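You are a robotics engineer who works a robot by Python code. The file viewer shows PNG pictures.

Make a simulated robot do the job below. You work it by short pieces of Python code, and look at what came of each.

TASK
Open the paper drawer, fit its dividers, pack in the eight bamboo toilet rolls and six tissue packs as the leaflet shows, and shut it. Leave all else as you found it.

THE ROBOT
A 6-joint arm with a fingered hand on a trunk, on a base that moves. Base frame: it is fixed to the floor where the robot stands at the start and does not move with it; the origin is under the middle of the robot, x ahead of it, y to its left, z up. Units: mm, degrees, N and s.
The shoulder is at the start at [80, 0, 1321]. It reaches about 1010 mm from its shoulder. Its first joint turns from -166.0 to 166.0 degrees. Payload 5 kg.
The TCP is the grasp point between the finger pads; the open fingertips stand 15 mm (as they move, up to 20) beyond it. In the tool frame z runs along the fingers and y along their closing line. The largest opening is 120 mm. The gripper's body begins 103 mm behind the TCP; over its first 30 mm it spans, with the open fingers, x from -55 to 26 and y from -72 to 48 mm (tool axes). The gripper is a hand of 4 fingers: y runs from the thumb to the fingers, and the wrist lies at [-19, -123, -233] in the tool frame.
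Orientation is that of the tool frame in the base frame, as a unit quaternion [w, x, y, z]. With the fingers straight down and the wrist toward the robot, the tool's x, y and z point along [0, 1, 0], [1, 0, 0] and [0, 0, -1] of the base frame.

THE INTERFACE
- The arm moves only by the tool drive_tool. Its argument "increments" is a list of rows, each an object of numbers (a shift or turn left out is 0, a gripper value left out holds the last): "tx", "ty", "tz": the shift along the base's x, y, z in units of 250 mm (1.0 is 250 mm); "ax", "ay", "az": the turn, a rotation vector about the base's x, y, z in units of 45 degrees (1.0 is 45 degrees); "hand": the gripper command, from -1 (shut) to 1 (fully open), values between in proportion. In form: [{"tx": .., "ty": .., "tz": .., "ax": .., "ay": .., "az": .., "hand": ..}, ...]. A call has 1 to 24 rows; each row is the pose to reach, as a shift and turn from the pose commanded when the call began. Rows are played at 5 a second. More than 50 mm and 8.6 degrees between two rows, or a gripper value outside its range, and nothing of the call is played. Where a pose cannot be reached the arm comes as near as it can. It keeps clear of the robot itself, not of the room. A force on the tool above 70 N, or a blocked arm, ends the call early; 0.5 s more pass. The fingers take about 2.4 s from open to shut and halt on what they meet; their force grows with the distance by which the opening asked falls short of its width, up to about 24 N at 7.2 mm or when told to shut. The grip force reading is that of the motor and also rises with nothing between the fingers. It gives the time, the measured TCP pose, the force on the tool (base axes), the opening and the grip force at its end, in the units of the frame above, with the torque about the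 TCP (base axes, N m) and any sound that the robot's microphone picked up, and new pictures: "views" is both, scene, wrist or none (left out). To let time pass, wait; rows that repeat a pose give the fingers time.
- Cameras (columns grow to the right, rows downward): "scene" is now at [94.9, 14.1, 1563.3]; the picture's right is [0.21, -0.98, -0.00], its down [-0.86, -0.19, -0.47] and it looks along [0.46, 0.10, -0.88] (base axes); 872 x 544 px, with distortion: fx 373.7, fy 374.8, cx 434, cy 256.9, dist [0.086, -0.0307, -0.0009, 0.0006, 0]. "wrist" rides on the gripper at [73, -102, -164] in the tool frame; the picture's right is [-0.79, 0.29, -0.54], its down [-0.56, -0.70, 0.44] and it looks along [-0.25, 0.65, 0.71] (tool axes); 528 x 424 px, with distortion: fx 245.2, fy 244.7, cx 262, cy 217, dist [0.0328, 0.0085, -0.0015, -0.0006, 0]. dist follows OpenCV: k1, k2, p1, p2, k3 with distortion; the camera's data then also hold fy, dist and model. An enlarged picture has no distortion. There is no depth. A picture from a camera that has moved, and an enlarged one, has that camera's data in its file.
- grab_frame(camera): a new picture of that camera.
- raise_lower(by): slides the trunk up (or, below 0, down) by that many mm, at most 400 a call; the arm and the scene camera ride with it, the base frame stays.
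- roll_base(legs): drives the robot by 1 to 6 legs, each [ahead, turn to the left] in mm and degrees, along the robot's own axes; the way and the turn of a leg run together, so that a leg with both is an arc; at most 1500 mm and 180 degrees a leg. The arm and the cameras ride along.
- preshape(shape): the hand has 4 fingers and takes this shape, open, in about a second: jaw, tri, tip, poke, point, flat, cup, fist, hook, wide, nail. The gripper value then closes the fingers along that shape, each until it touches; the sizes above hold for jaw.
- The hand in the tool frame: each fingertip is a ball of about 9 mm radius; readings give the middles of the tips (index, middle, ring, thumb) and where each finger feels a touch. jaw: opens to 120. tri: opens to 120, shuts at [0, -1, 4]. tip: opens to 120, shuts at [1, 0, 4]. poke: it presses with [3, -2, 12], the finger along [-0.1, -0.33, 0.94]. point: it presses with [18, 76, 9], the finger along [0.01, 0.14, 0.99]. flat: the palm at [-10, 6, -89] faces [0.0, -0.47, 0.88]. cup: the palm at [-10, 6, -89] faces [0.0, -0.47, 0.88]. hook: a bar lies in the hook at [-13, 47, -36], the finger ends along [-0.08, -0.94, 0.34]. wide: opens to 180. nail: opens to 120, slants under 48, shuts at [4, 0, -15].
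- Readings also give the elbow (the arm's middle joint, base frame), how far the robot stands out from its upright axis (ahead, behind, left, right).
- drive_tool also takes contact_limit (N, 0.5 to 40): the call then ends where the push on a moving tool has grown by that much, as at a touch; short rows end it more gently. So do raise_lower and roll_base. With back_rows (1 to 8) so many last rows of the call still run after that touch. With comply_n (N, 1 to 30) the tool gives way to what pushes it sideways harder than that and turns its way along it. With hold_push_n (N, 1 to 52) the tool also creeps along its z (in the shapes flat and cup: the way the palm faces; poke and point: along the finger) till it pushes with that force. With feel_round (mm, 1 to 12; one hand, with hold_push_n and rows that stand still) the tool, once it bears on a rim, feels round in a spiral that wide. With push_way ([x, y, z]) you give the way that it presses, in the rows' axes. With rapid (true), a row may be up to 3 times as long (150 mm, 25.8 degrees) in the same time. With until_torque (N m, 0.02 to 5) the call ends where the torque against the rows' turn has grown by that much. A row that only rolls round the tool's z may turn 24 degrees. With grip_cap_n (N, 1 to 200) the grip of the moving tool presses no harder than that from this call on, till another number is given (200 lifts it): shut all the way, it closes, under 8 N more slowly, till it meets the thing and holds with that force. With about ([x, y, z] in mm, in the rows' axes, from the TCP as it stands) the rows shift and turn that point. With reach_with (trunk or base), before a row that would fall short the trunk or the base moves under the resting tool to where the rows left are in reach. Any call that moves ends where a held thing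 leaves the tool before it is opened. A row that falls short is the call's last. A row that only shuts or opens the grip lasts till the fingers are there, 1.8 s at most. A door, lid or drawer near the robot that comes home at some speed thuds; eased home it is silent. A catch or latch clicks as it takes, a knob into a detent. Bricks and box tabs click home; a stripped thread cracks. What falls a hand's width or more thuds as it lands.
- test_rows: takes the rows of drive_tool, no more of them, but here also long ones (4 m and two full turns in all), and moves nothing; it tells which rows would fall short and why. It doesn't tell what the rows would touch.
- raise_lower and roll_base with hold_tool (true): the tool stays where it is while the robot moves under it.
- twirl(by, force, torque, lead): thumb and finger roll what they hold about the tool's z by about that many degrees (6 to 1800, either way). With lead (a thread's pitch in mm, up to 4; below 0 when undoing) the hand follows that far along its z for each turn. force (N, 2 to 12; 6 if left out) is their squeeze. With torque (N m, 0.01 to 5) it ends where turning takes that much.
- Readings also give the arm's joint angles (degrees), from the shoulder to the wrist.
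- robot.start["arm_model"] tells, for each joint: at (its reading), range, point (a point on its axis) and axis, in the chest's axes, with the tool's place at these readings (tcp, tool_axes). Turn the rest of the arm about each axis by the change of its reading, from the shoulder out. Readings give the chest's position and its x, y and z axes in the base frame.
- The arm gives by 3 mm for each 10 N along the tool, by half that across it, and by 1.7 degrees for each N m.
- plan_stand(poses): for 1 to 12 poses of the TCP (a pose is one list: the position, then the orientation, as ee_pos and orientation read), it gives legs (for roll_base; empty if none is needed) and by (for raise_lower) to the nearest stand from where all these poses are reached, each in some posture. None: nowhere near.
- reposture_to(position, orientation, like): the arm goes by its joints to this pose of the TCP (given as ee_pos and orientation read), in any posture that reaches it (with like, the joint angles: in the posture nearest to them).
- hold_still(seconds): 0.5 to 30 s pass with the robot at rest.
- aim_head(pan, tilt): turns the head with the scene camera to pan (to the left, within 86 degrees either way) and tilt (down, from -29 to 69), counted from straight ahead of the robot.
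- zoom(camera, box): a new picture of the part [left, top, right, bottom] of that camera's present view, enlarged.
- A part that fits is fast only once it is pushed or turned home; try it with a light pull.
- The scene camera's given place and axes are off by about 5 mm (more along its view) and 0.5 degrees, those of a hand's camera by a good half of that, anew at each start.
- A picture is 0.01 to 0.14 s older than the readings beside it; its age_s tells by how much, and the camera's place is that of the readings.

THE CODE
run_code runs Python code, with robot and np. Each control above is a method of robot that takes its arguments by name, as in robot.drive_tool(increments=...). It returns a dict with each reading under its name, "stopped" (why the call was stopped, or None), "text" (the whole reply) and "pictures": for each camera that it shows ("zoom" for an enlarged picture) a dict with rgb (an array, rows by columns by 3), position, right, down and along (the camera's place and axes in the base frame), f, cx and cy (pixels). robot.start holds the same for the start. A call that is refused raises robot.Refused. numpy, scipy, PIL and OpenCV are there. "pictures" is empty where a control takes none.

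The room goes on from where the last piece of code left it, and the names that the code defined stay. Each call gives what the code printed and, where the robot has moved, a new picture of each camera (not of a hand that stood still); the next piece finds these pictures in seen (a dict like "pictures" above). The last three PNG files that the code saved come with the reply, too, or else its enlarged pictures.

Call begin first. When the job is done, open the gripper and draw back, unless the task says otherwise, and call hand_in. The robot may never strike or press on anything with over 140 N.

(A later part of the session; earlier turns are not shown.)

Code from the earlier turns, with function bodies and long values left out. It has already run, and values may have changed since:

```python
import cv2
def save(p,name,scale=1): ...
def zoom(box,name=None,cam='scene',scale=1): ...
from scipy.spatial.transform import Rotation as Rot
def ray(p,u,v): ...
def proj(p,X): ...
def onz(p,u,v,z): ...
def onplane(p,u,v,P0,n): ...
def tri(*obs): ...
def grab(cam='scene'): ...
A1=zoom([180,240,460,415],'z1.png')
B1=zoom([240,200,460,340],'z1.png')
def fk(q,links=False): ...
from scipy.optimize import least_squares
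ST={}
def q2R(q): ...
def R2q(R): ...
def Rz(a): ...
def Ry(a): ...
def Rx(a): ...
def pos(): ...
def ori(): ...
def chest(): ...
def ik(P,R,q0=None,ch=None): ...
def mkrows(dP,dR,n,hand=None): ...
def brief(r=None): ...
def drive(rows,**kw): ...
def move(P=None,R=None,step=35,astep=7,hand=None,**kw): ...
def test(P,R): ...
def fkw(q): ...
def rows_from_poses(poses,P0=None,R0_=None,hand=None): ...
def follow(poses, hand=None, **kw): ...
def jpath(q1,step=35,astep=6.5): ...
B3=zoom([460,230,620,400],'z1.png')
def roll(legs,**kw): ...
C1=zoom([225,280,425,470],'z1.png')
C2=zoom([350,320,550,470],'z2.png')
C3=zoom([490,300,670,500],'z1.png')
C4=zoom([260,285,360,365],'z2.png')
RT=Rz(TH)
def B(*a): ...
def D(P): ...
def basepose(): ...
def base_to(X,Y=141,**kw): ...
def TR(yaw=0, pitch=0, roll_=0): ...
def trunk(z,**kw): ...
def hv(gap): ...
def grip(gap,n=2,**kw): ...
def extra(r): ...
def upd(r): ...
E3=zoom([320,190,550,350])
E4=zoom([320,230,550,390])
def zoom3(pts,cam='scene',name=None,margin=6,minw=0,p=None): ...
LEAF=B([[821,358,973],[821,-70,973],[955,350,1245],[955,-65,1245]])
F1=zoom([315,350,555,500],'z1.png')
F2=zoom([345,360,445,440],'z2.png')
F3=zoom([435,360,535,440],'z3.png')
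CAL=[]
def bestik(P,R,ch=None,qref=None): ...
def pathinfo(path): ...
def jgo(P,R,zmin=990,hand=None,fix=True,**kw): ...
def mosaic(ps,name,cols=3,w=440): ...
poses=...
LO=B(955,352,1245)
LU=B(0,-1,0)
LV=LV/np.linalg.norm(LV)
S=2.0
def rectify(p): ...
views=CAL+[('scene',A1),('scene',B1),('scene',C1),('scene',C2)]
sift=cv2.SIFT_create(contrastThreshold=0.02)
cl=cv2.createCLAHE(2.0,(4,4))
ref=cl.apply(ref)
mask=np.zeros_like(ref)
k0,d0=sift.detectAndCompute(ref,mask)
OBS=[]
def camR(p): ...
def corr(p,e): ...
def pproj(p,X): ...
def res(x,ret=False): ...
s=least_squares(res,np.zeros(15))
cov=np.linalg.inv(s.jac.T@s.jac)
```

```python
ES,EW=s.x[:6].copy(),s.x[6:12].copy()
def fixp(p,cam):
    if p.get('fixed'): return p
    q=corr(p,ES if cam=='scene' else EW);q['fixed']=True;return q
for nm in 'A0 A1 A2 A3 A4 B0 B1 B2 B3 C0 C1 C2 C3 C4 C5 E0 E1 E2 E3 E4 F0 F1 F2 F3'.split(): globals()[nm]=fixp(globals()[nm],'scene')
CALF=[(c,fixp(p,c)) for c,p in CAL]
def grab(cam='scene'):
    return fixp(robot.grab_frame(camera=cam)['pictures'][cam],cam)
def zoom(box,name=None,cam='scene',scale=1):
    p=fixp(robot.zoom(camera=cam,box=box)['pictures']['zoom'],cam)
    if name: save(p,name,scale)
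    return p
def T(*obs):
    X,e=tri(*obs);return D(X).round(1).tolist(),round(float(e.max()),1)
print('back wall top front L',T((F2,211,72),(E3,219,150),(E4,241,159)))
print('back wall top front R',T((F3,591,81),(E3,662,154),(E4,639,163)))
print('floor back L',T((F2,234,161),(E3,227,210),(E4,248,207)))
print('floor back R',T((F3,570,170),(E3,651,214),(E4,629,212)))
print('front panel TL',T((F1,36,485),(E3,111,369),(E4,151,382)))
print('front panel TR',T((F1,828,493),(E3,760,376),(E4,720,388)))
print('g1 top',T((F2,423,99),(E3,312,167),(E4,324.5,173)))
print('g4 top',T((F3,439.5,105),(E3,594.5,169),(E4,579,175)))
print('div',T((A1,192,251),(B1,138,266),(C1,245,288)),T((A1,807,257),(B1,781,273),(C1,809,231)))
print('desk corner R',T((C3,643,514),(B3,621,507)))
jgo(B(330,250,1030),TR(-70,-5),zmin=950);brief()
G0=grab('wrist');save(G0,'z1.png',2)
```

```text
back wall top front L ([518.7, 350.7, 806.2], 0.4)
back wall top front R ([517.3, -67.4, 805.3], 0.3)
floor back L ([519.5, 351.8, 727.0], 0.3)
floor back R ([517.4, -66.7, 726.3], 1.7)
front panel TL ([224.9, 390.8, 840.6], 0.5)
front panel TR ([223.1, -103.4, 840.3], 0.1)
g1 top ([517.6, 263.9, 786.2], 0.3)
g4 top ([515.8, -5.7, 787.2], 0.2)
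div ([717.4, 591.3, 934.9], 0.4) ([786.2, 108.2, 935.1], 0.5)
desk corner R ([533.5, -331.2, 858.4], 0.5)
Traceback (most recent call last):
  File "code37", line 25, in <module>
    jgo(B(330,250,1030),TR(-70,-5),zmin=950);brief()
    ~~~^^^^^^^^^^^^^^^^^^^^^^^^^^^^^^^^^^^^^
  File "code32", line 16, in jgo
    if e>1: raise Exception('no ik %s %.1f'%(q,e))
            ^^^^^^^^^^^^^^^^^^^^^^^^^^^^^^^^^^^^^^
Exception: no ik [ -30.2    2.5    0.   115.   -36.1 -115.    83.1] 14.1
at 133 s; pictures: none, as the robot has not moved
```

```python
def CH(X,zs=1550,Y=140): return (np.r_[B(X,Y,0)[:2],zs],RT)
def feas(P,R,X,zs=1550):
    q,e=bestik(P,R,CH(X,zs),qref=[0,20,0,70,0,-60,0]);return q,e
for yaw in (90,-90):
  for X in (-130,0,100):
    for P in [(386,264,780),(386,264,880),(386,-5,780),(386,-5,880),(386,140,980)]:
        q,e=feas(B(P),TR(yaw),X);print(yaw,X,P,q,round(e,1))
for X in (-130,-50,0,50,100):
    for P in [(786,316,925),(786,316,1030),(386,140,775),(386,140,1000)]:
        q,e=feas(B(P),TR(0),X);print(0,X,P,q,round(e,1))
```

```text
90 -130 (386, 264, 780) [  -0.1   16.4    0.    52.7   38.9  -73.4 -102.9] 0.0
90 -130 (386, 264, 880) [ -0.1  11.1   0.   77.8  37.  -89.1 -90.6] 0.0
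90 -130 (386, -5, 780) [  30.4   39.     0.    11.9   32.6  -74.2 -136. ] 1.7
90 -130 (386, -5, 880) [  30.5   23.1    0.    60.2   32.  -102.1 -118.9] 0.0
90 -130 (386, 140, 980) [  15.1   13.6    0.    91.2   38.4 -110.8  -92.9] 0.0
90 0 (386, 264, 780) [ -0.2  -4.3   0.   78.7  38.  -77.6 -99.4] 0.0
90 0 (386, 264, 880) [ -0.2  -7.6   0.   99.3  37.  -91.3 -88.8] 0.0
90 0 (386, -5, 780) [  39.5   10.3    0.    61.3   27.9  -96.4 -132.5] 0.0
90 0 (386, -5, 880) [  39.5    6.1    0.    84.3   30.3 -112.8 -123.1] 0.0
90 0 (386, 140, 980) [  20.5   -4.7    0.   112.9   38.9 -115.   -95.1] 7.6
90 100 (386, 264, 780) [  -0.2  -17.8    0.    90.6   38.3  -76.2 -100.4] 0.0
90 100 (386, 264, 880) [ -0.2 -21.6   0.  110.6  37.  -89.1 -90.4] 0.0
90 100 (386, -5, 780) [  49.9   -0.7    0.    74.9   23.4 -103.1 -140.5] 0.0
90 100 (386, -5, 880) [  49.3   -6.1    0.    97.4   25.9 -115.  -132.2] 15.1
90 100 (386, 140, 980) [  27.   -19.7    0.   125.7   36.2 -115.  -102.6] 17.8
-90 -130 (386, 264, 780) [-30.6  22.4   0.   43.3 -31.2 -87.1 128.3] 0.0
-90 -130 (386, 264, 880) [ -30.6   15.6    0.    71.6  -32.5 -105.5  116.9] 0.0
-90 -130 (386, -5, 780) [  3.    9.6   0.   62.3 -38.7 -73.8  98.8] 0.0
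-90 -130 (386, -5, 880) [  3.    5.4   0.   85.1 -37.  -88.6  87.2] 0.0
-90 -130 (386, 140, 980) [ -16.4    8.4    0.    98.2  -38.9 -113.    92.8] 0.0
-90 0 (386, 264, 780) [-40.7   3.5   0.   70.1 -27.5 -98.7 132.7] 0.0
-90 0 (386, 264, 880) [ -40.7   -0.2    0.    91.6  -30.1 -114.4  123.7] 0.0
-90 0 (386, -5, 780) [  4.4  -9.5   0.   83.8 -38.4 -74.9  96.2] 0.0
-90 0 (386, -5, 880) [  4.4 -12.9   0.  104.1 -36.9 -88.3  85.8] 0.0
-90 0 (386, 140, 980) [ -22.7  -10.5    0.   118.2  -38.3 -115.    97.3] 11.0
-90 100 (386, 264, 780) [ -52.9   -6.5    0.    81.   -22.  -104.4  143.1] 0.0
-90 100 (386, 264, 880) [ -52.1  -12.4    0.   103.2  -24.5 -115.   135.5] 17.3
-90 100 (386, -5, 780) [  6.8 -22.7   0.   93.8 -39.2 -71.   96.4] 0.0
-90 100 (386, -5, 880) [  6.8 -26.9   0.  113.9 -37.  -83.5  86.4] 0.0
-90 100 (386, 140, 980) [ -30.7  -25.4    0.   129.3  -34.7 -115.   107.4] 19.7
0 -130 (786, 316, 925) [-12.2  53.9   0.   12.  -18.8 -21.9  27.2] 66.3
0 -130 (786, 316, 1030) [-12.3  61.9   0.   12.  -13.1 -33.6  20.7] 26.2
0 -130 (386, 140, 775) [  3.6  -5.6   0.   79.2   3.6 -36.7  -5.7] 0.0
0 -130 (386, 140, 1000) [  3.6  -7.7   0.  119.7   2.2 -75.1  -3.4] 0.0
0 -50 (786, 316, 925) [-13.8  53.2   0.   11.9 -17.2 -28.7  26.3] 8.4
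0 -50 (786, 316, 1030) [-13.9  44.    0.   48.9  -9.9 -57.1  16.6] 0.0
0 -50 (386, 140, 775) [  4.8 -16.4   0.   88.6   5.  -35.4  -7.9] 0.0
0 -50 (386, 140, 1000) [  4.8 -19.4   0.  129.4   3.  -73.1  -4.7] 0.0
0 0 (786, 316, 925) [-15.   36.5   0.   45.1 -12.5 -46.2  20.8] 0.0
0 0 (786, 316, 1030) [-15.   34.5   0.   66.4  -9.9 -65.2  16.3] 0.0
0 0 (386, 140, 775) [  6.1 -22.8   0.   93.    6.6 -33.5 -10.4] 0.0
0 0 (386, 140, 1000) [  6.1 -27.3   0.  134.3   3.9 -70.2  -6.2] 0.0
0 50 (786, 316, 925) [-16.4  26.6   0.   62.3 -12.1 -53.6  20.5] 0.0
0 50 (786, 316, 1030) [-16.4  26.9   0.   79.5 -10.3 -70.8  16.6] 0.0
0 50 (386, 140, 775) [  8.3 -29.    0.   96.2   9.8 -30.9 -15.1] 0.0
0 50 (386, 140, 1000) [  8.3 -35.6   0.  138.2   5.5 -66.   -8.9] 0.0
0 100 (786, 316, 925) [-17.9  18.6   0.   74.8 -12.6 -58.4  21.2] 0.0
0 100 (786, 316, 1030) [-17.9  20.    0.   90.4 -11.1 -75.   17.4] 0.0
0 100 (386, 140, 775) [ 13.2 -34.9   0.   98.5  16.9 -28.3 -25.6] 0.0
0 100 (386, 140, 1000) [ 13.2 -44.3   0.  141.    9.1 -60.8 -15.1] 0.0
at 133 s; pictures: none, as the robot has not moved
```

```python
Pp=B(560,140,1370)
cam=grab()['position'];v=Pp+[0,0,40]-cam;v/=np.linalg.norm(v)
ty=B(0,1,0);tx=-v;ty=ty-tx*(ty@tx);ty/=np.linalg.norm(ty);tz=np.cross(tx,ty);Rp=np.array([tx,ty,tz]).T
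print(np.round(RT.T@Rp,2).tolist(),*bestik(Pp,Rp))
jgo(Pp,Rp);brief()
def handview(name=None):
    pts=pos()+np.array([[0,-100,25],[0,110,25],[0,-100,-130],[0,110,-130]])@ori().T
    p=zoom3(pts,margin=0)
    im=np.ascontiguousarray(p['rgb']).astype(np.uint8).copy()
    for y in range(-100,101,20):
        a,b=proj(p,pos()+np.array([[0,y,20],[0,y,-120]])@ori().T);cv2.line(im,tuple(a.round().astype(int).tolist()),tuple(b.round().astype(int).tolist()),(255,255,0) if y==0 else (200,80,80),1)
    for z in range(-120,21,20):
        a,b=proj(p,pos()+np.array([[0,-100,z],[0,100,z]])@ori().T);cv2.line(im,tuple(a.round().astype(int).tolist()),tuple(b.round().astype(int).tolist()),(255,255,0) if z==0 else (200,80,80),1)
    return im
ims=[]
for g in (5,22,52,80):
    grip(g,2);print(ST['finger_gap'],ST['fingertips']);ims.append(handview())
mosaic(ims,'z1.png',2,700)
```

```text
[[-0.83, -0.0, -0.56], [-0.0, 1.0, 0.0], [0.56, 0.0, -0.83]] [   9.9   90.1    0.     2.    38.5 -115.   -74.4] 36.74490900770251
Traceback (most recent call last):
  File "code39", line 5, in <module>
    jgo(Pp,Rp);brief()
    ~~~^^^^^^^
  File "code32", line 16, in jgo
    if e>1: raise Exception('no ik %s %.1f'%(q,e))
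            ^^^^^^^^^^^^^^^^^^^^^^^^^^^^^^^^^^^^^^
Exception: no ik [   9.9   90.1    0.     2.    38.5 -115.   -74.4] 36.7
at 133 s; pictures: none, as the robot has not moved
```

```python
Pp=B(540,140,1330)
v=Pp-cam;v/=np.linalg.norm(v)
for sg in (1,-1):
    tx=sg*v;ty=B(0,sg,0);ty=ty-tx*(ty@tx);ty/=np.linalg.norm(ty);tz=np.cross(tx,ty);Rp=np.array([tx,ty,tz]).T
    for s0 in ([10,0,0,90,130,-70,-100],[10,0,0,90,130,-70,100],[-10,0,0,90,-130,-70,100],[-10,0,0,90,-130,-70,-100]):
        print(sg,*ik(Pp,Rp,s0))
```

```text
1 [  18.2    5.5    0.   114.8   91.4  -52.4 -172. ] 94.00921839096173
1 [ 16.2  10.2   0.   88.1 127.8 -65.6 135.7] 8.396526998679632e-13
1 [  -9.2   -0.3    0.   108.2 -164.   -16.8   63.8] 133.23082297564224
1 [ 16.2  10.1   0.   88.1 -52.2  65.5 -44.3] 4.2512862880236347e-13
-1 [ 10.    2.1   0.  100.2 164.  -22.9 -66.1] 137.6522132740996
-1 [-14.5  14.4   0.   78.2  50.2  68.2  49.9] 2.8765424654759563e-13
-1 [-16.7   5.3   0.  111.8 -89.5 -51.4 172. ] 106.89258792195233
-1 [ -14.5   14.4    0.    78.2 -129.8  -68.2 -130.1] 1.4464155961904723e-13
at 133 s; pictures: none, as the robot has not moved
```

```python
sg=1;tx=sg*v;ty=B(0,sg,0);ty=ty-tx*(ty@tx);ty/=np.linalg.norm(ty);tz=np.cross(tx,ty);Rp=np.array([tx,ty,tz]).T
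follow(jpath([16,20,0,100,34,-88,-31]))
path=jpath([16.2,10.2,0,88.1,127.8,-65.6,135.7]);s_,pts=pathinfo(path);print(s_)
assert pts[:,2].min()>980 and pts[:,0].max()<800
follow(path);move(Pp,Rp);brief()
def handview(name=None):
    pts=pos()+np.array([[0,-100,25],[0,110,25],[0,-100,-130],[0,110,-130]])@ori().T
    p=zoom3(pts,margin=0)
    im=np.ascontiguousarray(p['rgb']).astype(np.uint8).copy()
    for y in range(-100,101,20):
        a,b=proj(p,pos()+np.array([[0,y,20],[0,y,-120]])@ori().T);cv2.line(im,tuple(a.round().astype(int).tolist()),tuple(b.round().astype(int).tolist()),(255,255,0) if y==0 else (200,80,80),1)
    for z in range(-120,21,20):
        a,b=proj(p,pos()+np.array([[0,-100,z],[0,100,z]])@ori().T);cv2.line(im,tuple(a.round().astype(int).tolist()),tuple(b.round().astype(int).tolist()),(255,255,0) if z==0 else (200,80,80),1)
    return im
ims=[]
for g in (5,22,52,80):
    grip(g,2);print(ST['finger_gap'],ST['fingertips']);ims.append(handview())
mosaic(ims,'z1.png',2,800)
```

```text
n=34 zmin 1084 X 375..613 Y -9..292
t 143.0 pos [554.1, 52.9, 1329.5] F [1.1, 1.1, -0.7] T [0.02, 0.01, -0.02] gap 48.4 gf 0.0 q [16.3, 10.1, 0.0, 88.1, 127.7, -66.0, 135.8] stopped None
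3.0 [[8.0, 12.0, 4.8], [-13.7, 11.6, 5.2], [-34.9, 11.6, 1.0], [0.6, -11.5, 3.6]]
19.5 [[8.4, 19.8, 5.0], [-14.5, 19.9, 4.8], [-34.8, 19.9, 1.1], [0.4, -20.7, 4.0]]
48.3 [[8.1, 34.1, 4.7], [-13.6, 33.9, 5.3], [-34.3, 35.1, 1.1], [0.2, -36.1, 4.2]]
81.2 [[7.8, 49.0, 4.4], [-13.9, 50.6, 4.9], [-34.7, 49.3, 1.6], [0.6, -49.4, 3.7]]
at 149 s; pictures: scene, wrist, z1.png
```

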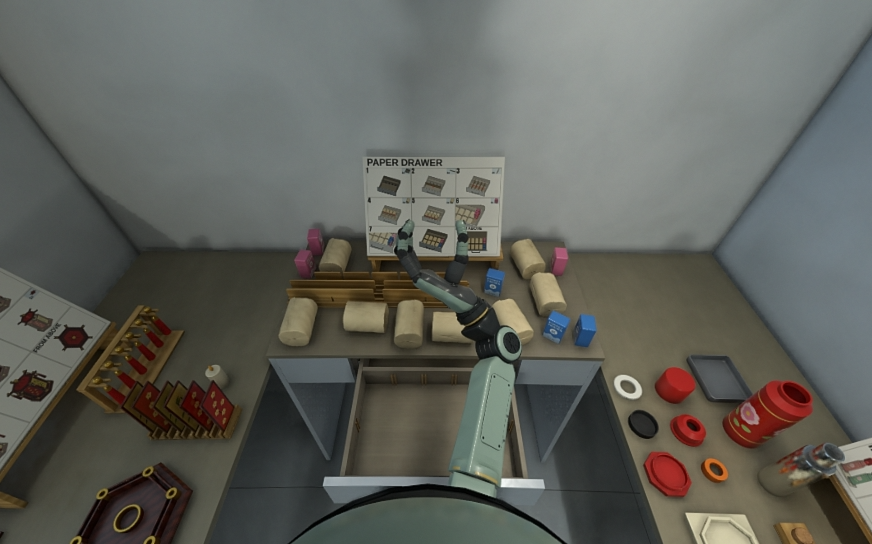

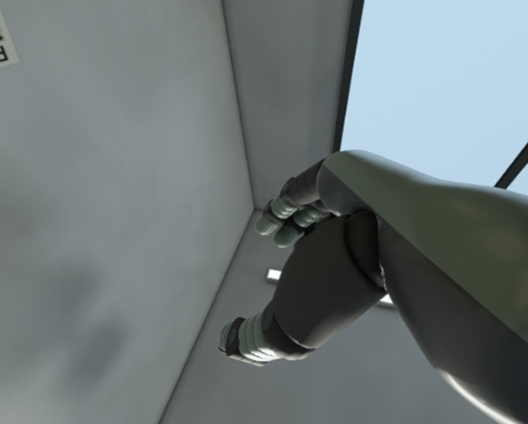

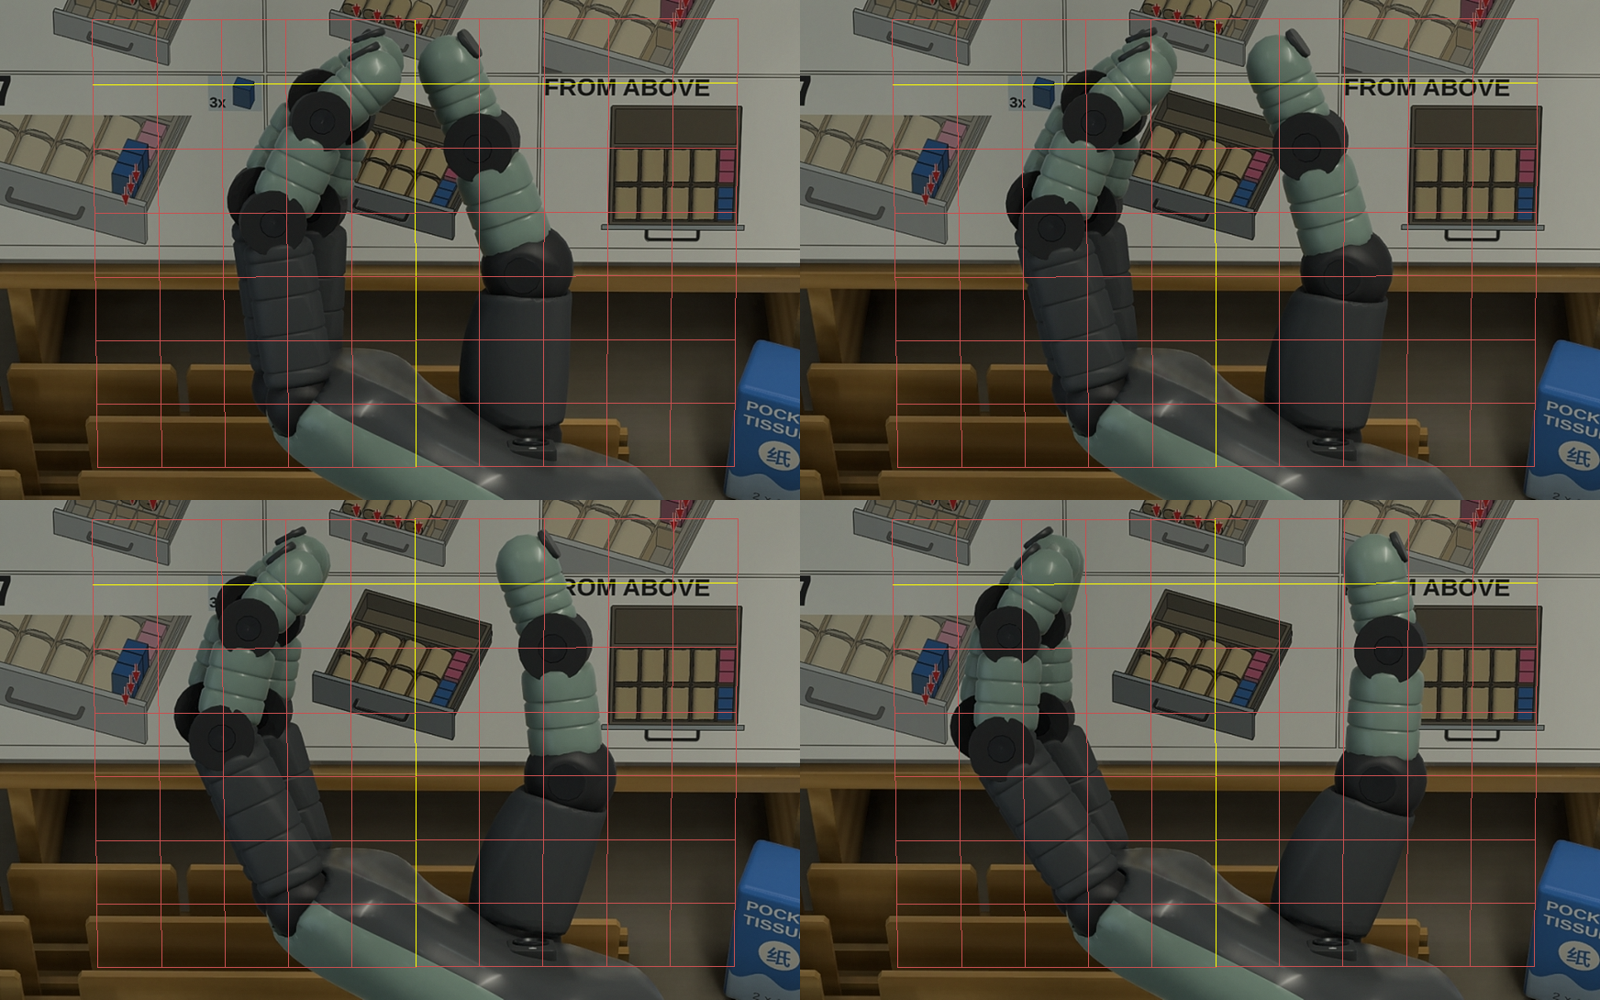

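```python
def shape(s):
    r=upd(robot.preshape(shape=s));return r
ims=[]
for sh in ('tip','tri','nail'):
    shape(sh)
    for g in (52,8):
        grip(g,2);print(sh,ST['finger_gap'],ST['fingertips']);ims.append(handview())
mosaic(ims,'z1.png',2,700)
shape('jaw');grip(20,2)
```

```text
tip 52.3 [[0.3, 34.2, 4.1], [-11.7, -3.0, -56.1], [-32.9, -7.8, -64.8], [0.2, -36.3, 3.4]]
tip 7.4 [[2.4, 13.5, 5.4], [-12.3, -4.6, -55.7], [-32.9, -7.8, -64.8], [0.3, -14.3, 3.1]]
tri 52.4 [[11.3, 35.5, 5.5], [-11.2, 34.5, 5.2], [-32.6, -8.0, -66.2], [0.0, -36.0, 3.9]]
tri 10.2 [[11.5, 12.5, 5.3], [-10.6, 13.5, 4.3], [-32.6, -8.0, -66.2], [0.2, -13.0, 2.7]]
nail 52.5 [[1.9, 35.4, -11.9], [-11.0, -3.7, -54.9], [-32.6, -8.0, -66.2], [1.2, -35.4, -13.0]]
nail 7.4 [[5.6, 13.9, -15.6], [-12.5, -4.3, -54.7], [-32.6, -8.0, -66.2], [3.4, -14.3, -16.8]]
at 166 s; pictures: scene, wrist, z1.png
```

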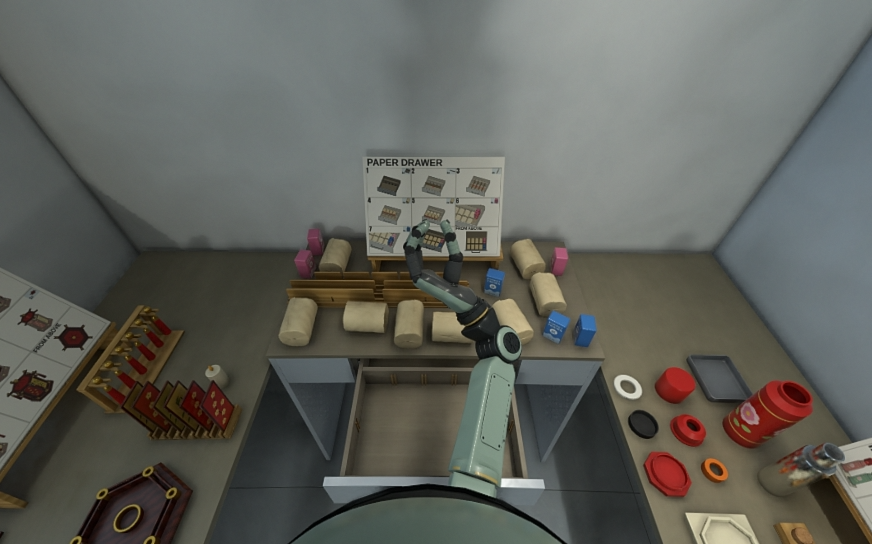

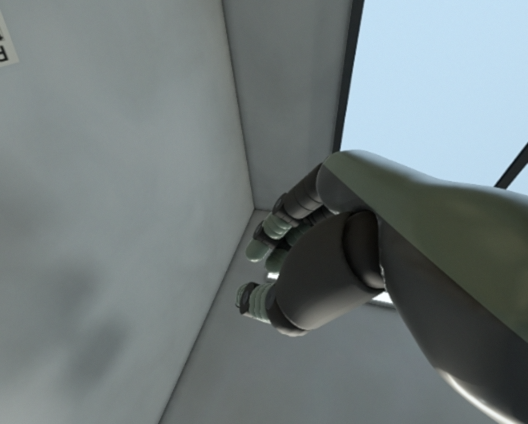

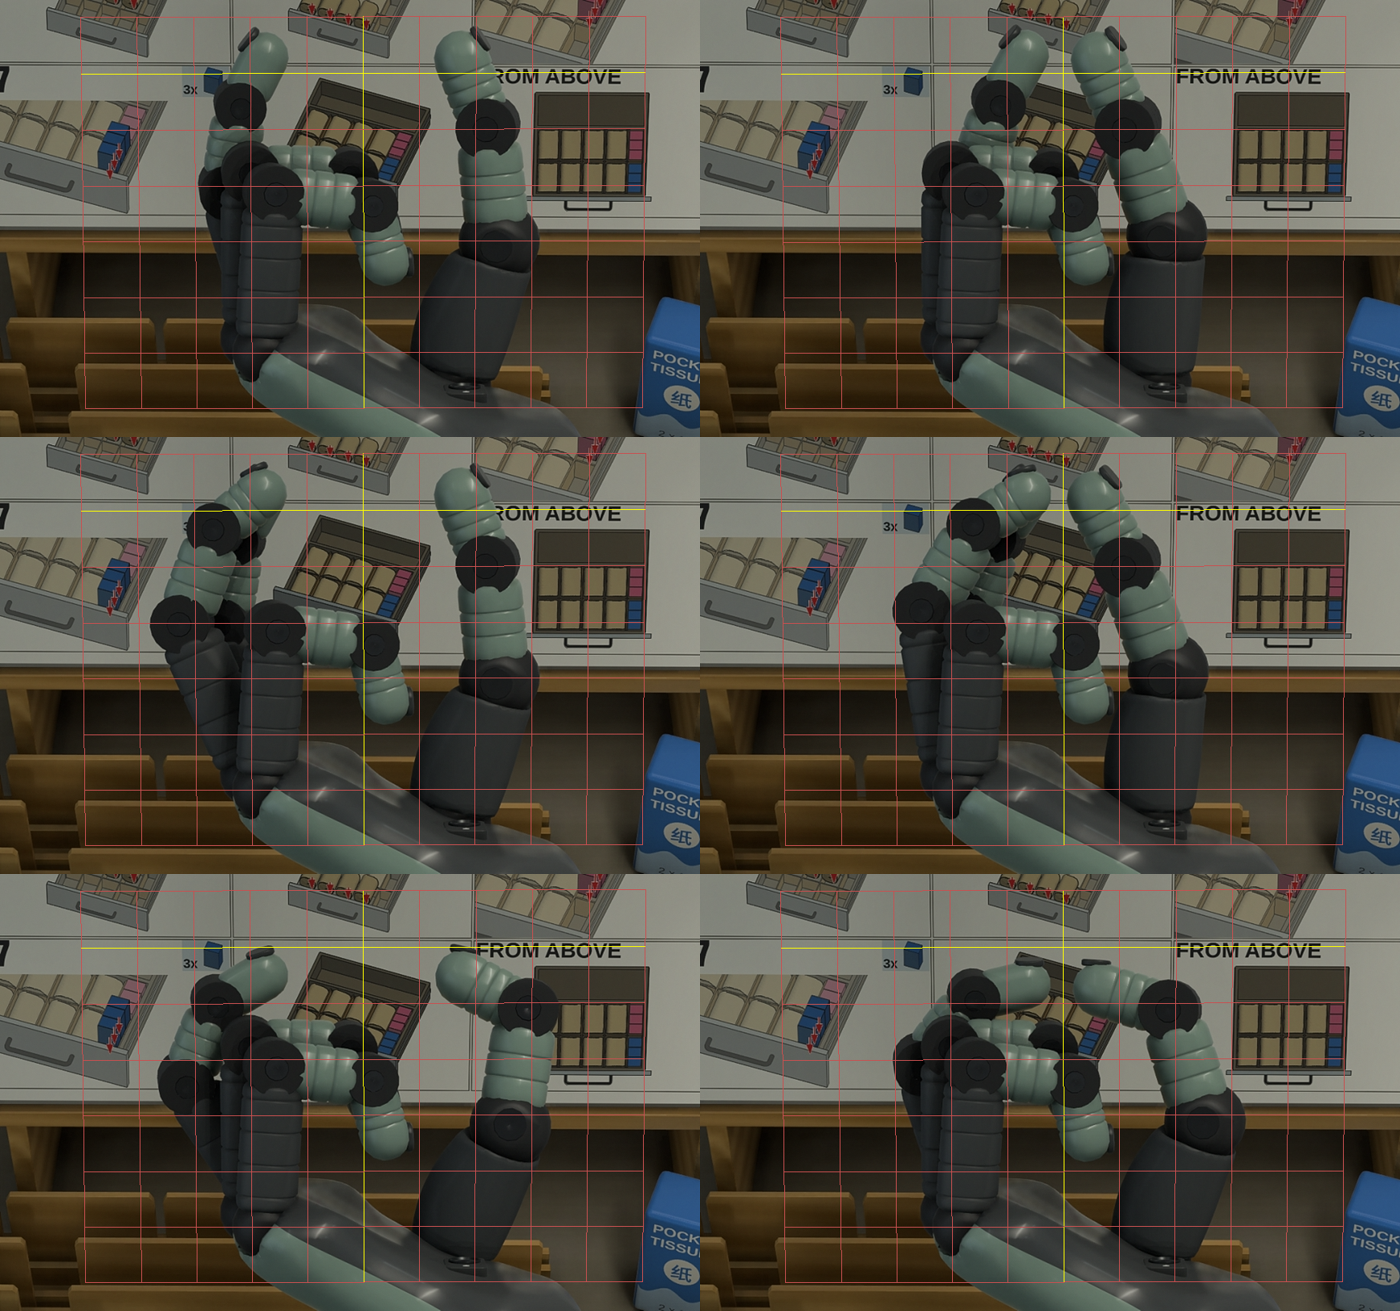

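```python
path=jpath([0,10,0,110,0,-85,0]);s_,pts=pathinfo(path);print(s_)
assert pts[:,2].min()>980 and pts[:,0].max()<800
follow(path);brief()
base_to(30)
P,R=B(690,470,1040),TR(-50,10);print(*bestik(P,R))
jgo(P,R);brief()
G0=grab('wrist')
G1=zoom3(B([[700,300,860],[850,400,1000],[700,450,860],[850,300,860]]),'wrist','z1.png')
G2=zoom3(B([[700,280,860],[850,420,1000]]),'scene','z2.png')
```

```text
n=33 zmin 1021 X 374..564 Y 23..346
t 174.0 pos [498.8, 84.8, 1053.4] F [0.9, 0.1, 0.3] T [0.0, 0.0, -0.01] gap 19.5 gf 0.1 q [-0.1, 10.3, 0.0, 109.8, -0.2, -85.3, -0.1] stopped None
base [52.3, 133.1, -8.9] None []
desk frame (array([ 30.6, 139.7]), 0.1999999999999993)
[-43.2  41.3   0.   51.8 -47.  -94.7  90. ] 1.8042726067293587e-13
Traceback (most recent call last):
  File "code43", line 6, in <module>
    jgo(P,R);brief()
    ~~~^^^^^
  File "code32", line 18, in jgo
    if pts[:,2].min()<zmin: raise Exception('low path '+s)
                            ^^^^^^^^^^^^^^^^^^^^^^^^^^^^^^
Exception: low path n=10 zmin 984 X 575..778 Y 123..637
at 176 s; pictures: scene, wrist
```

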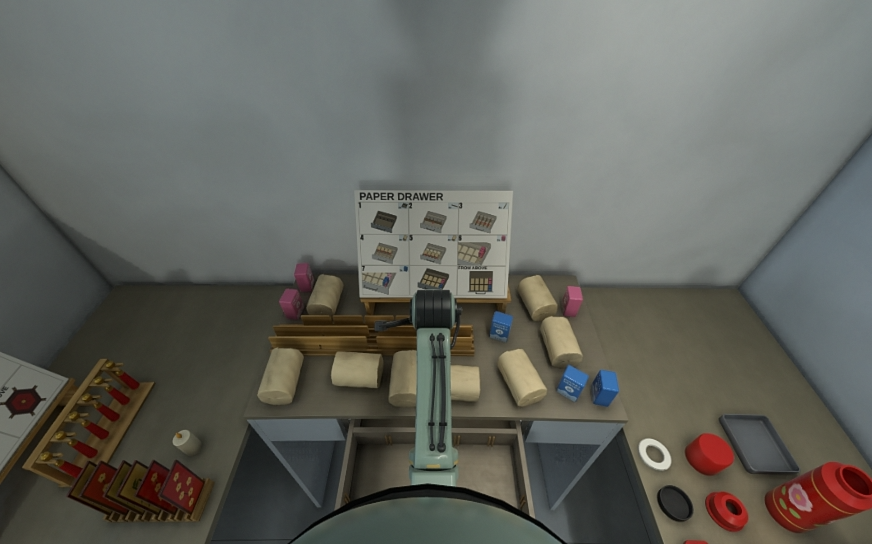

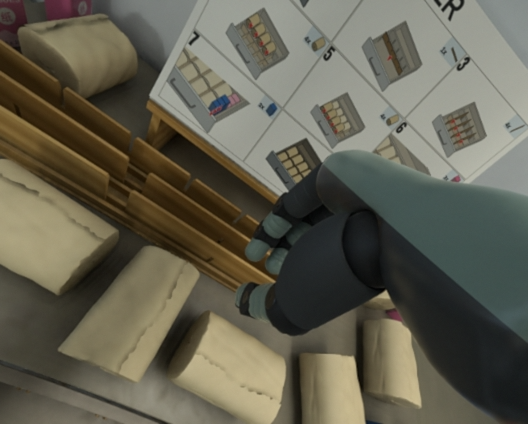

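```python
def linpath(P,R,step=35,astep=6.5,P0=None,R0_=None):
    P0=pos() if P0 is None else P0;R0_=ori() if R0_ is None else R0_
    dP=np.array(P,float)-P0;dR=Rot.from_matrix(R@R0_.T).as_rotvec()
    n=int(max(1,np.ceil(np.linalg.norm(dP)/step),np.ceil(np.degrees(np.linalg.norm(dR))/astep)))
    return [(P0+dP*i/n,Rot.from_rotvec(dR*i/n).as_matrix()@R0_) for i in range(1,n+1)]
def checkpath(path,q=None,ch=None):
    q=np.array(ST['joint angles'] if q is None else q,float);worst=0;qs=[]
    for P,R in path:
        q2,e=ik(P,R,q,ch);worst=max(worst,e);q=q2;qs.append(q)
    return worst,np.array(qs)
def lgo(P,R=None,step=35,astep=6.5,hand=None,fix=True,**kw):
    R=ori() if R is None else R
    path=linpath(P,R,step,astep);w,qs=checkpath(path)
    if w>2 or qs[:,1].min()<-16.5: raise Exception('line not feasible %.1f %s %s'%(w,qs[-1],qs.min(0)))
    r=follow(path,hand=hand,**kw)
    if fix and not r['stopped']: r=move(P,R)
    return r
lgo(P,R);brief()
G0=grab('wrist')
G1=zoom3(B([[700,300,860],[850,400,1000],[700,450,860],[850,300,860]]),'wrist','z1.png')
G2=zoom3(B([[700,280,860],[850,420,1000]]),'scene','z2.png')
```

```text
t 178.6 pos [755.8, 353.2, 1041.6] F [0.1, 0.1, 0.1] T [0.01, -0.02, 0.0] gap 19.5 gf 0.0 q [-43.2, 40.6, 0.0, 53.6, -46.9, -95.5, 89.2] stopped None
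at 179 s; pictures: scene, wrist, z1.png, z2.png
```

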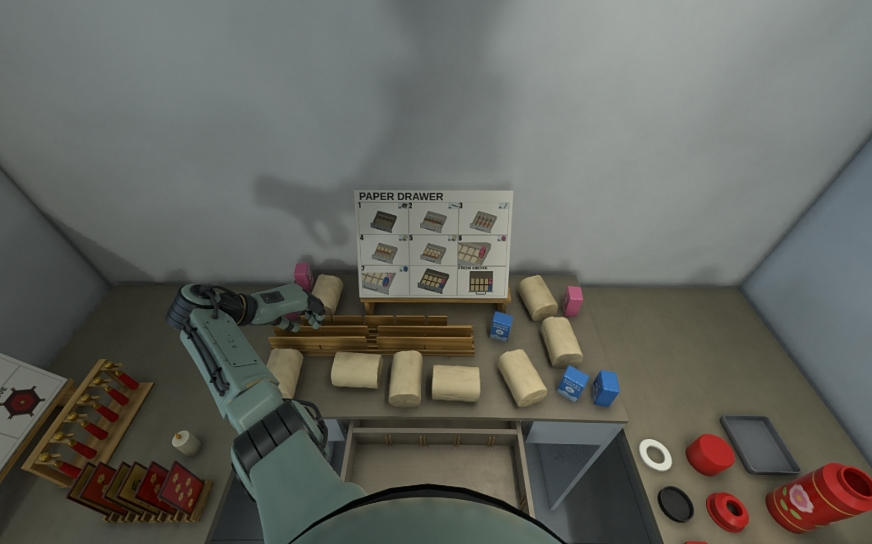

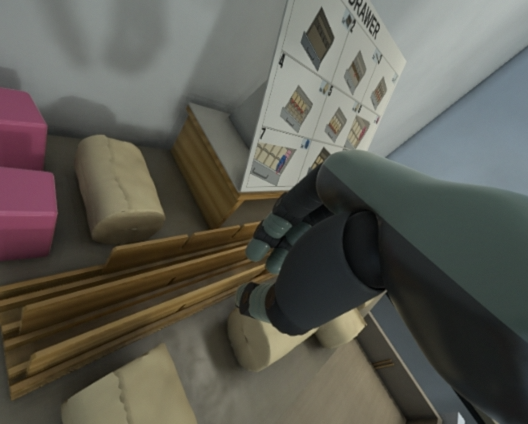

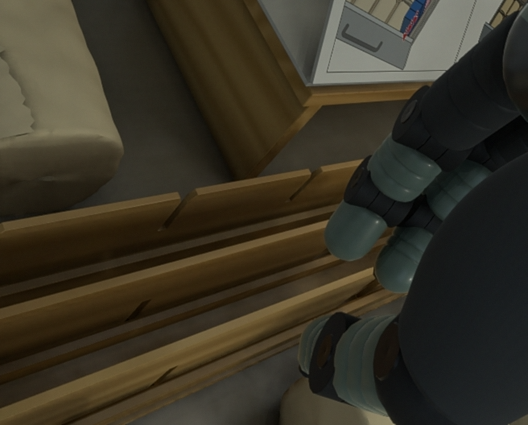

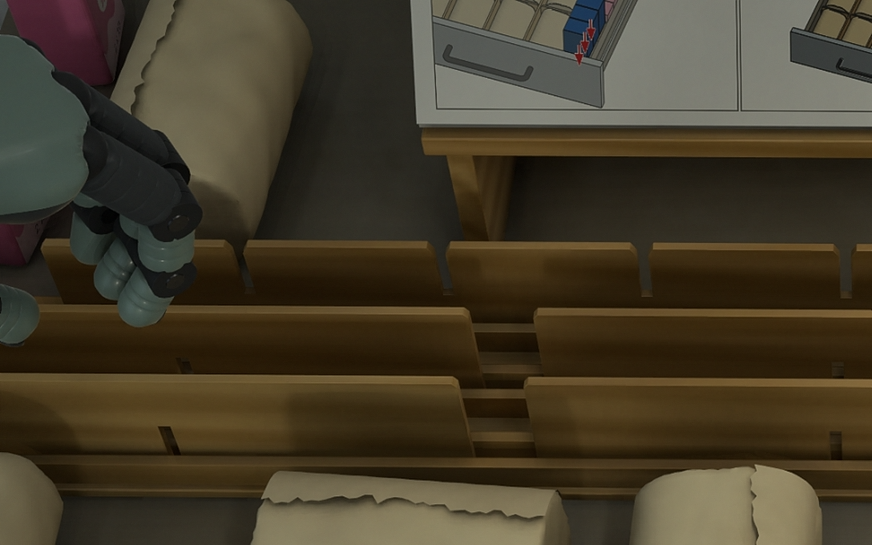

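```python
print('ledge top front L',T((G1,312,96),(G2,421,140)))
print('ledge bottom front L',T((G1,307,107),(G2,424,155)))
print('leaflet BL',T((G1,313,83),(G2,416,123)))
print('leg bottom',T((G1,256,177),(G2,480,240)) )
print('slot1 long bottom',T((G1,162,228),(G2,251,292)))
print('slot2 long bottom',T((G1,292,199),(G2,448,294)))
print('slot1 long top L',T((G1,178,196),(G2,226,245)))
print('FL slot top',T((G1,170,369),(G2,165,427)))
print('2L slot top',T((G1,145,301),(G2,182,359)))
G3=zoom([0,200,260,410],'z1.png',cam='wrist')
G4=zoom3(B([[700,30,860],[800,200,940]]),'scene','z2.png')
G5=zoom3(B([[700,600,860],[800,450,940]]),'scene','z3.png')
```

```text
ledge top front L ([815.5, 355.3, 972.0], 0.0)
ledge bottom front L ([813.4, 354.8, 964.0], 0.0)
leaflet BL ([819.6, 357.1, 979.0], 0.1)
leg bottom ([818.6, 341.7, 885.0], 5.9)
slot1 long bottom ([783.0, 437.1, 903.6], 0.1)
slot2 long bottom ([780.6, 347.0, 907.0], 0.9)
slot1 long top L ([784.2, 442.1, 936.9], 0.1)
FL slot top ([713.0, 461.4, 901.6], 0.7)
2L slot top ([747.6, 460.9, 902.7], 0.1)
at 179 s; pictures: z1.png, z2.png, z3.png
```

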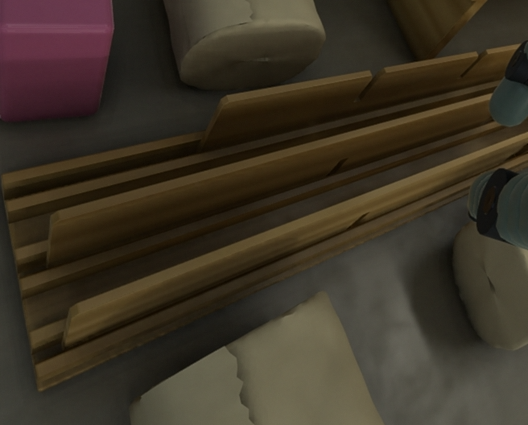

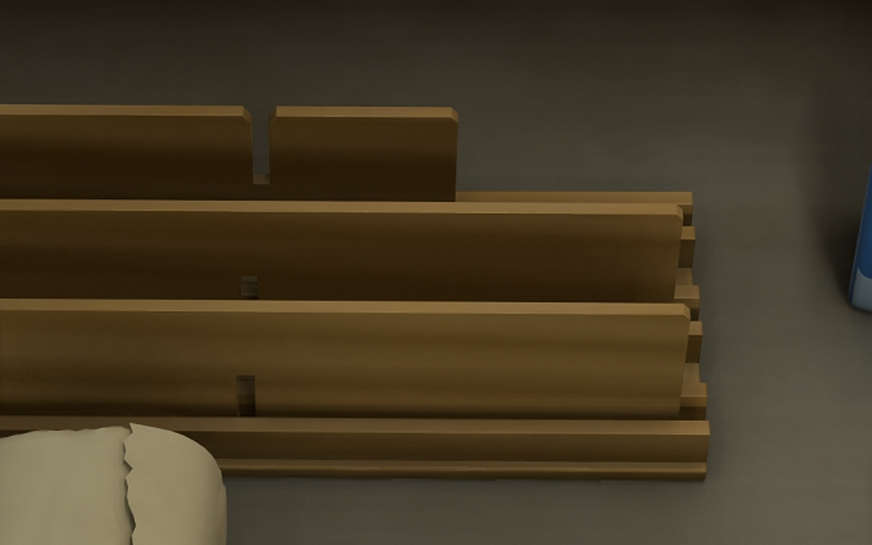

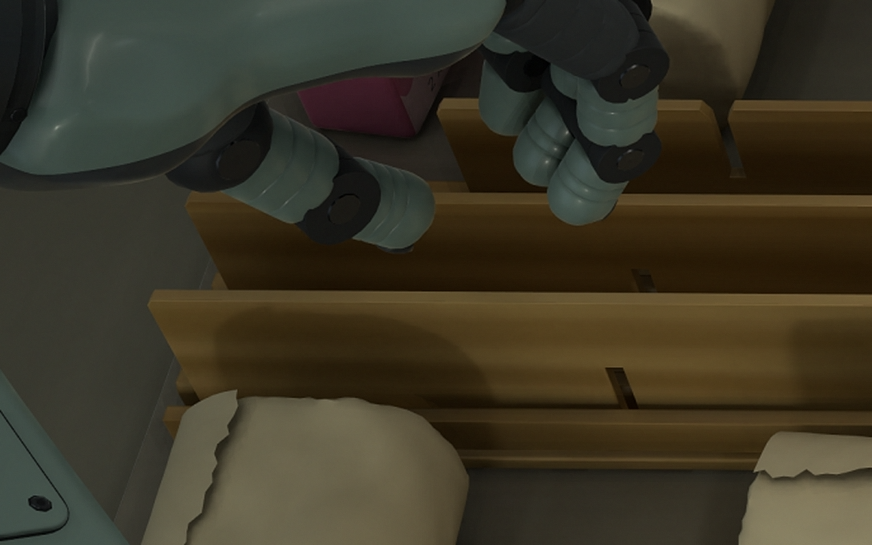

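```python
for nm,uv in [('long far',(400,108)),('long near',(400,117)),('r2 far',(400,203)),('r2 near',(400,212)),('r1 far',(400,302)),('r1 near',(400,313))]:
    print(nm,D(onz(G4,*uv,936.3)))
for nm,uv in [('long far',(800,100.5)),('long near',(800,110)),('r2 far',(800,196)),('r2 near',(800,206)),('r1 far',(800,294.5)),('r1 near',(800,305))]:
    print(nm,D(onz(G5,*uv,936.3)))
print('long ends',T((G5,440,108),(G3,220,101)),D(onz(G4,459,120,933)),'slot4',D(onz(G4,261,183,903)))
print('roll hole',T((G3,262,60),(C4,482,440)))
print('roll top near',T((G3,247,27),(C4,423,379)))
print('pink bottom',T((G3,100,108),(C4,319,478)))
def err(P,R): return D(pos()-P).round(1).tolist(),D(np.degrees(Rot.from_matrix(ori()@R.T).as_rotvec())).round(2).tolist()
P,R=B(740,412,1020),TR(0,0)
lgo(P,R,fix=False,hand=hv(15));print(err(P,R))
for i in range(5):
    move(P,R);print(err(P,R),ST['chest position'],ST['joint angles'])
for i in range(4):
    drive([dict(tx=0.)]);print('null',err(P,R))
```

```text
long far [785.5 124.9 936.3]
long near [782.1 124.9 936.3]
r2 far [750.4 125.2 936.3]
r2 near [747.2 125.2 936.3]
r1 far [715.6 125.5 936.3]
r1 near [711.8 125.5 936.3]
long far [787.6 412.8 936.3]
long near [784.  412.2 936.3]
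r2 far [752.2 406.3 936.3]
r2 near [748.6 405.7 936.3]
r1 far [717.4 400.  936.3]
r1 near [713.7 399.3 936.3]
long ends ([785.9, 524.3, 934.1], 0.1) [783.4 106.7 933. ] slot4 [781.1 168.1 903. ]
roll hole ([824.2, 483.6, 900.9], 0.2)
roll top near ([827.8, 500.2, 936.6], 1.4)
pink bottom ([825.6, 559.1, 867.7], 0.8)
([0.8, -2.0, -0.8], [0.1, -0.24, 0.18])
([-0.5, 2.5, 0.0], [0.31, 0.19, -0.31]) [53.1, 134.9, 1547.5] [-26.3, 28.3, 0.0, 75.9, -16.5, -71.2, 27.7]
([-0.8, -0.2, -0.1], [0.06, 0.25, 0.18]) [53.0, 134.7, 1547.5] [-25.9, 28.1, 0.0, 76.3, -16.1, -71.1, 26.8]
([0.8, 0.4, 1.5], [-0.3, -0.35, 0.02]) [53.0, 134.7, 1547.5] [-26.1, 28.1, 0.0, 76.1, -16.7, -70.8, 27.0]
([-0.1, 1.0, -1.7], [0.31, 0.19, 0.18]) [53.1, 134.6, 1547.5] [-25.9, 28.2, 0.0, 75.7, -16.0, -70.8, 26.9]
([1.3, -0.9, -0.1], [-0.34, 0.14, -0.14]) [52.9, 134.7, 1547.5] [-26.0, 28.3, 0.0, 76.0, -16.6, -71.4, 27.1]
null ([1.2, -0.9, -0.3], [-0.34, 0.14, -0.14])
null ([1.2, -0.9, -0.3], [-0.34, 0.14, -0.14])
null ([1.2, -0.9, -0.3], [-0.34, 0.14, -0.14])
null ([1.2, -0.9, -0.3], [-0.34, 0.14, -0.14])
at 185 s; pictures: scene, wrist
```

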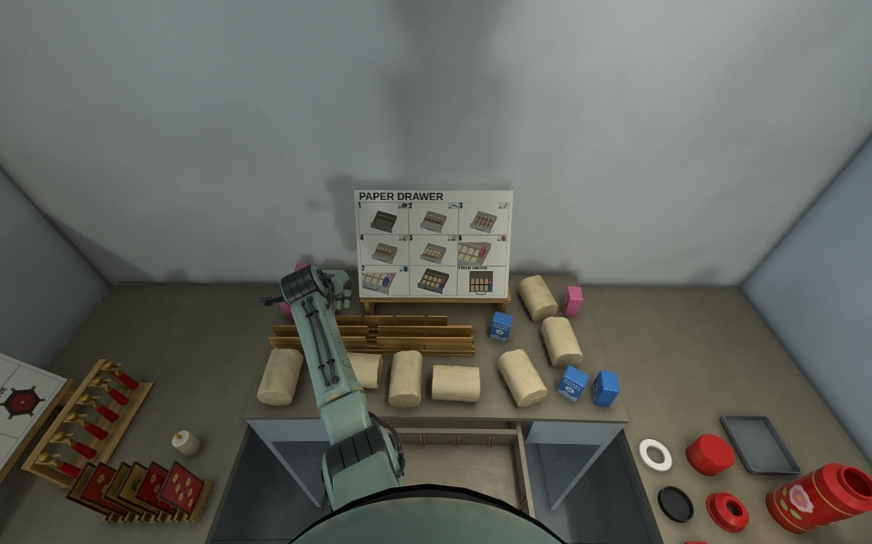

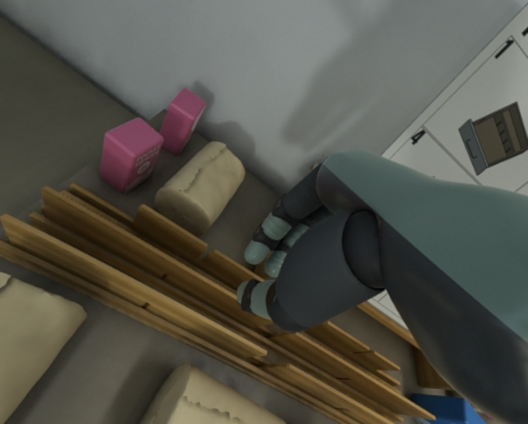

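```python
Xf=B(786,524,934)
ps=[]
for i in range(8):
    d=np.random.randn(3);d=d/np.linalg.norm(d)*8/250
    drive([dict(tx=float(d[0]),ty=float(d[1]),tz=float(d[2])),dict(tx=0.),dict(tx=0.)])
    p=zoom([90,110,250,240],cam='wrist');ps.append(p)
    g=lambda p: cv2.cvtColor(np.asarray(p['rgb']).astype(np.uint8),cv2.COLOR_RGB2GRAY).astype(np.float32)
    sh,_=cv2.phaseCorrelate(g(ps[0]),g(p),cv2.createHanningWindow(g(p).shape[::-1],cv2.CV_32F))
    k=np.linalg.norm(Xf-p['position'])/p['f']
    print(err(P,R),'seen mm',np.array(sh)*k,'predicted mm',(proj(p,Xf)-proj(ps[0],Xf))*k)
```

```text
([0.5, -2.1, 0.0], [-0.34, 0.14, -0.14]) seen mm [-0.  0.] predicted mm [0. 0.]
([0.3, -1.4, -0.3], [-0.34, 0.14, -0.14]) seen mm [0.  1.7] predicted mm [ 2.3 -0.6]
([0.0, -1.6, -0.2], [-0.34, 0.14, -0.14]) seen mm [-0.1  1.3] predicted mm [ 2.2 -1. ]
([-1.9, -0.8, 0.8], [-0.34, 0.14, -0.14]) seen mm [0.3 1.2] predicted mm [ 2.2 -0.1]
([-1.5, -0.5, 0.7], [-0.44, 0.37, -0.23]) seen mm [0.4 1.5] predicted mm [0.4 0.7]
([-0.1, -2.2, 1.8], [-0.27, 0.38, -0.31]) seen mm [-0.3  1.8] predicted mm [1.2 1.4]
([-1.3, -1.0, 1.5], [-0.26, 0.22, -0.31]) seen mm [0.4 1.5] predicted mm [2.2 1.1]
([-0.2, -1.0, 0.3], [-0.35, 0.3, -0.23]) seen mm [0.4 1.5] predicted mm [3.5 2.3]
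at 192 s; pictures: scene, wrist, 238_zoom.png, 240_zoom.png, 242_zoom.png
```

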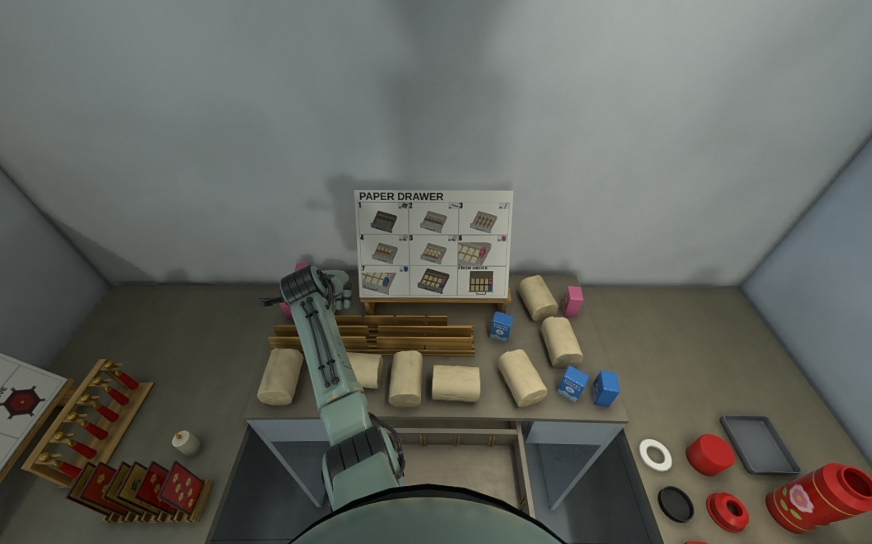

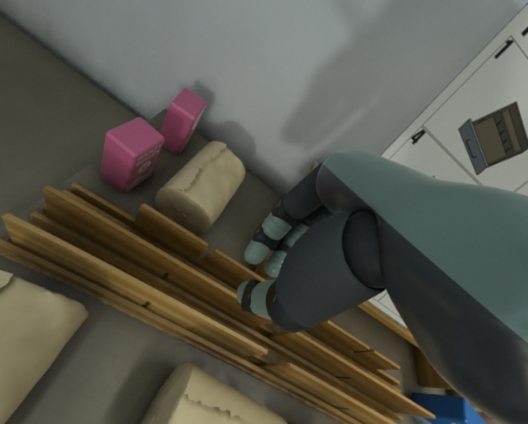

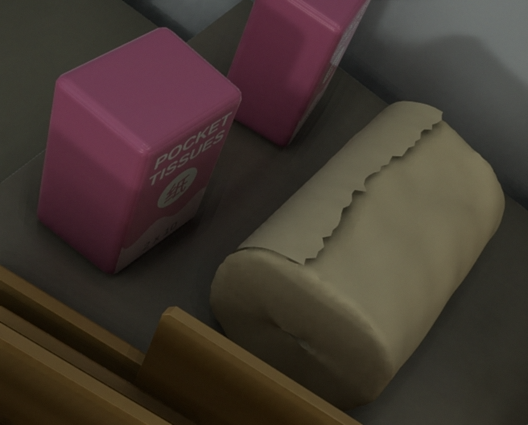

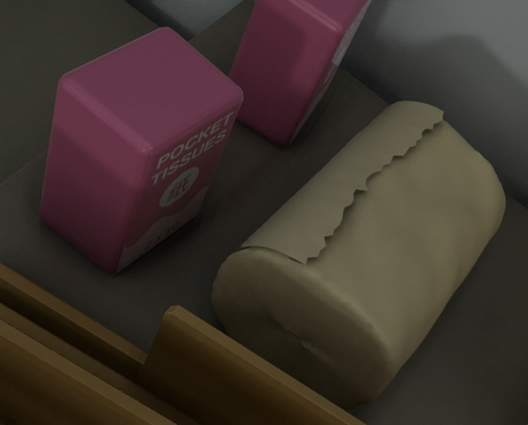

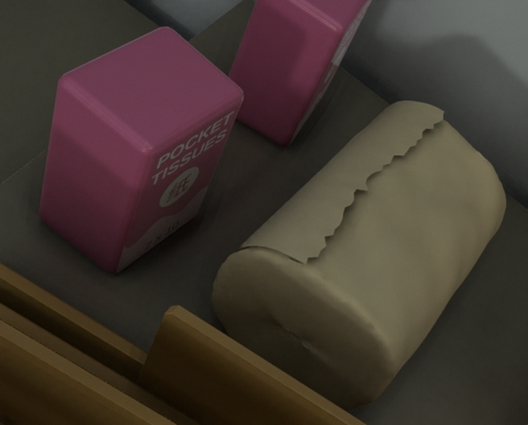

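```python
ms=[];mr=[]
for c,p in CAL:
    if c=='wrist':
        Pt,Rt=p['tcp'];ms.append(Rt.T@(p['position']-Pt));mr.append(Rt.T@camR(p))
print(np.array(ms).round(2).tolist());print([np.degrees(Rot.from_matrix(m@mr[0].T).as_rotvec()).round(2).tolist() for m in mr])
```

```text
[[73.91, -102.0, -162.47], [72.98, -101.64, -162.79], [74.01, -102.46, -163.69], [73.83, -101.58, -162.61], [74.75, -100.99, -162.78], [73.56, -102.96, -165.51], [73.58, -102.46, -163.58], [75.19, -103.14, -163.27]]
[[0.0, -0.0, 0.0], [0.08, 0.03, -0.03], [-0.02, -0.06, 0.0], [0.01, -0.08, -0.13], [-0.01, -0.02, -0.01], [0.01, 0.15, -0.05], [-0.12, 0.09, -0.03], [0.03, 0.05, -0.06]]
at 192 s; pictures: none, as the robot has not moved
```

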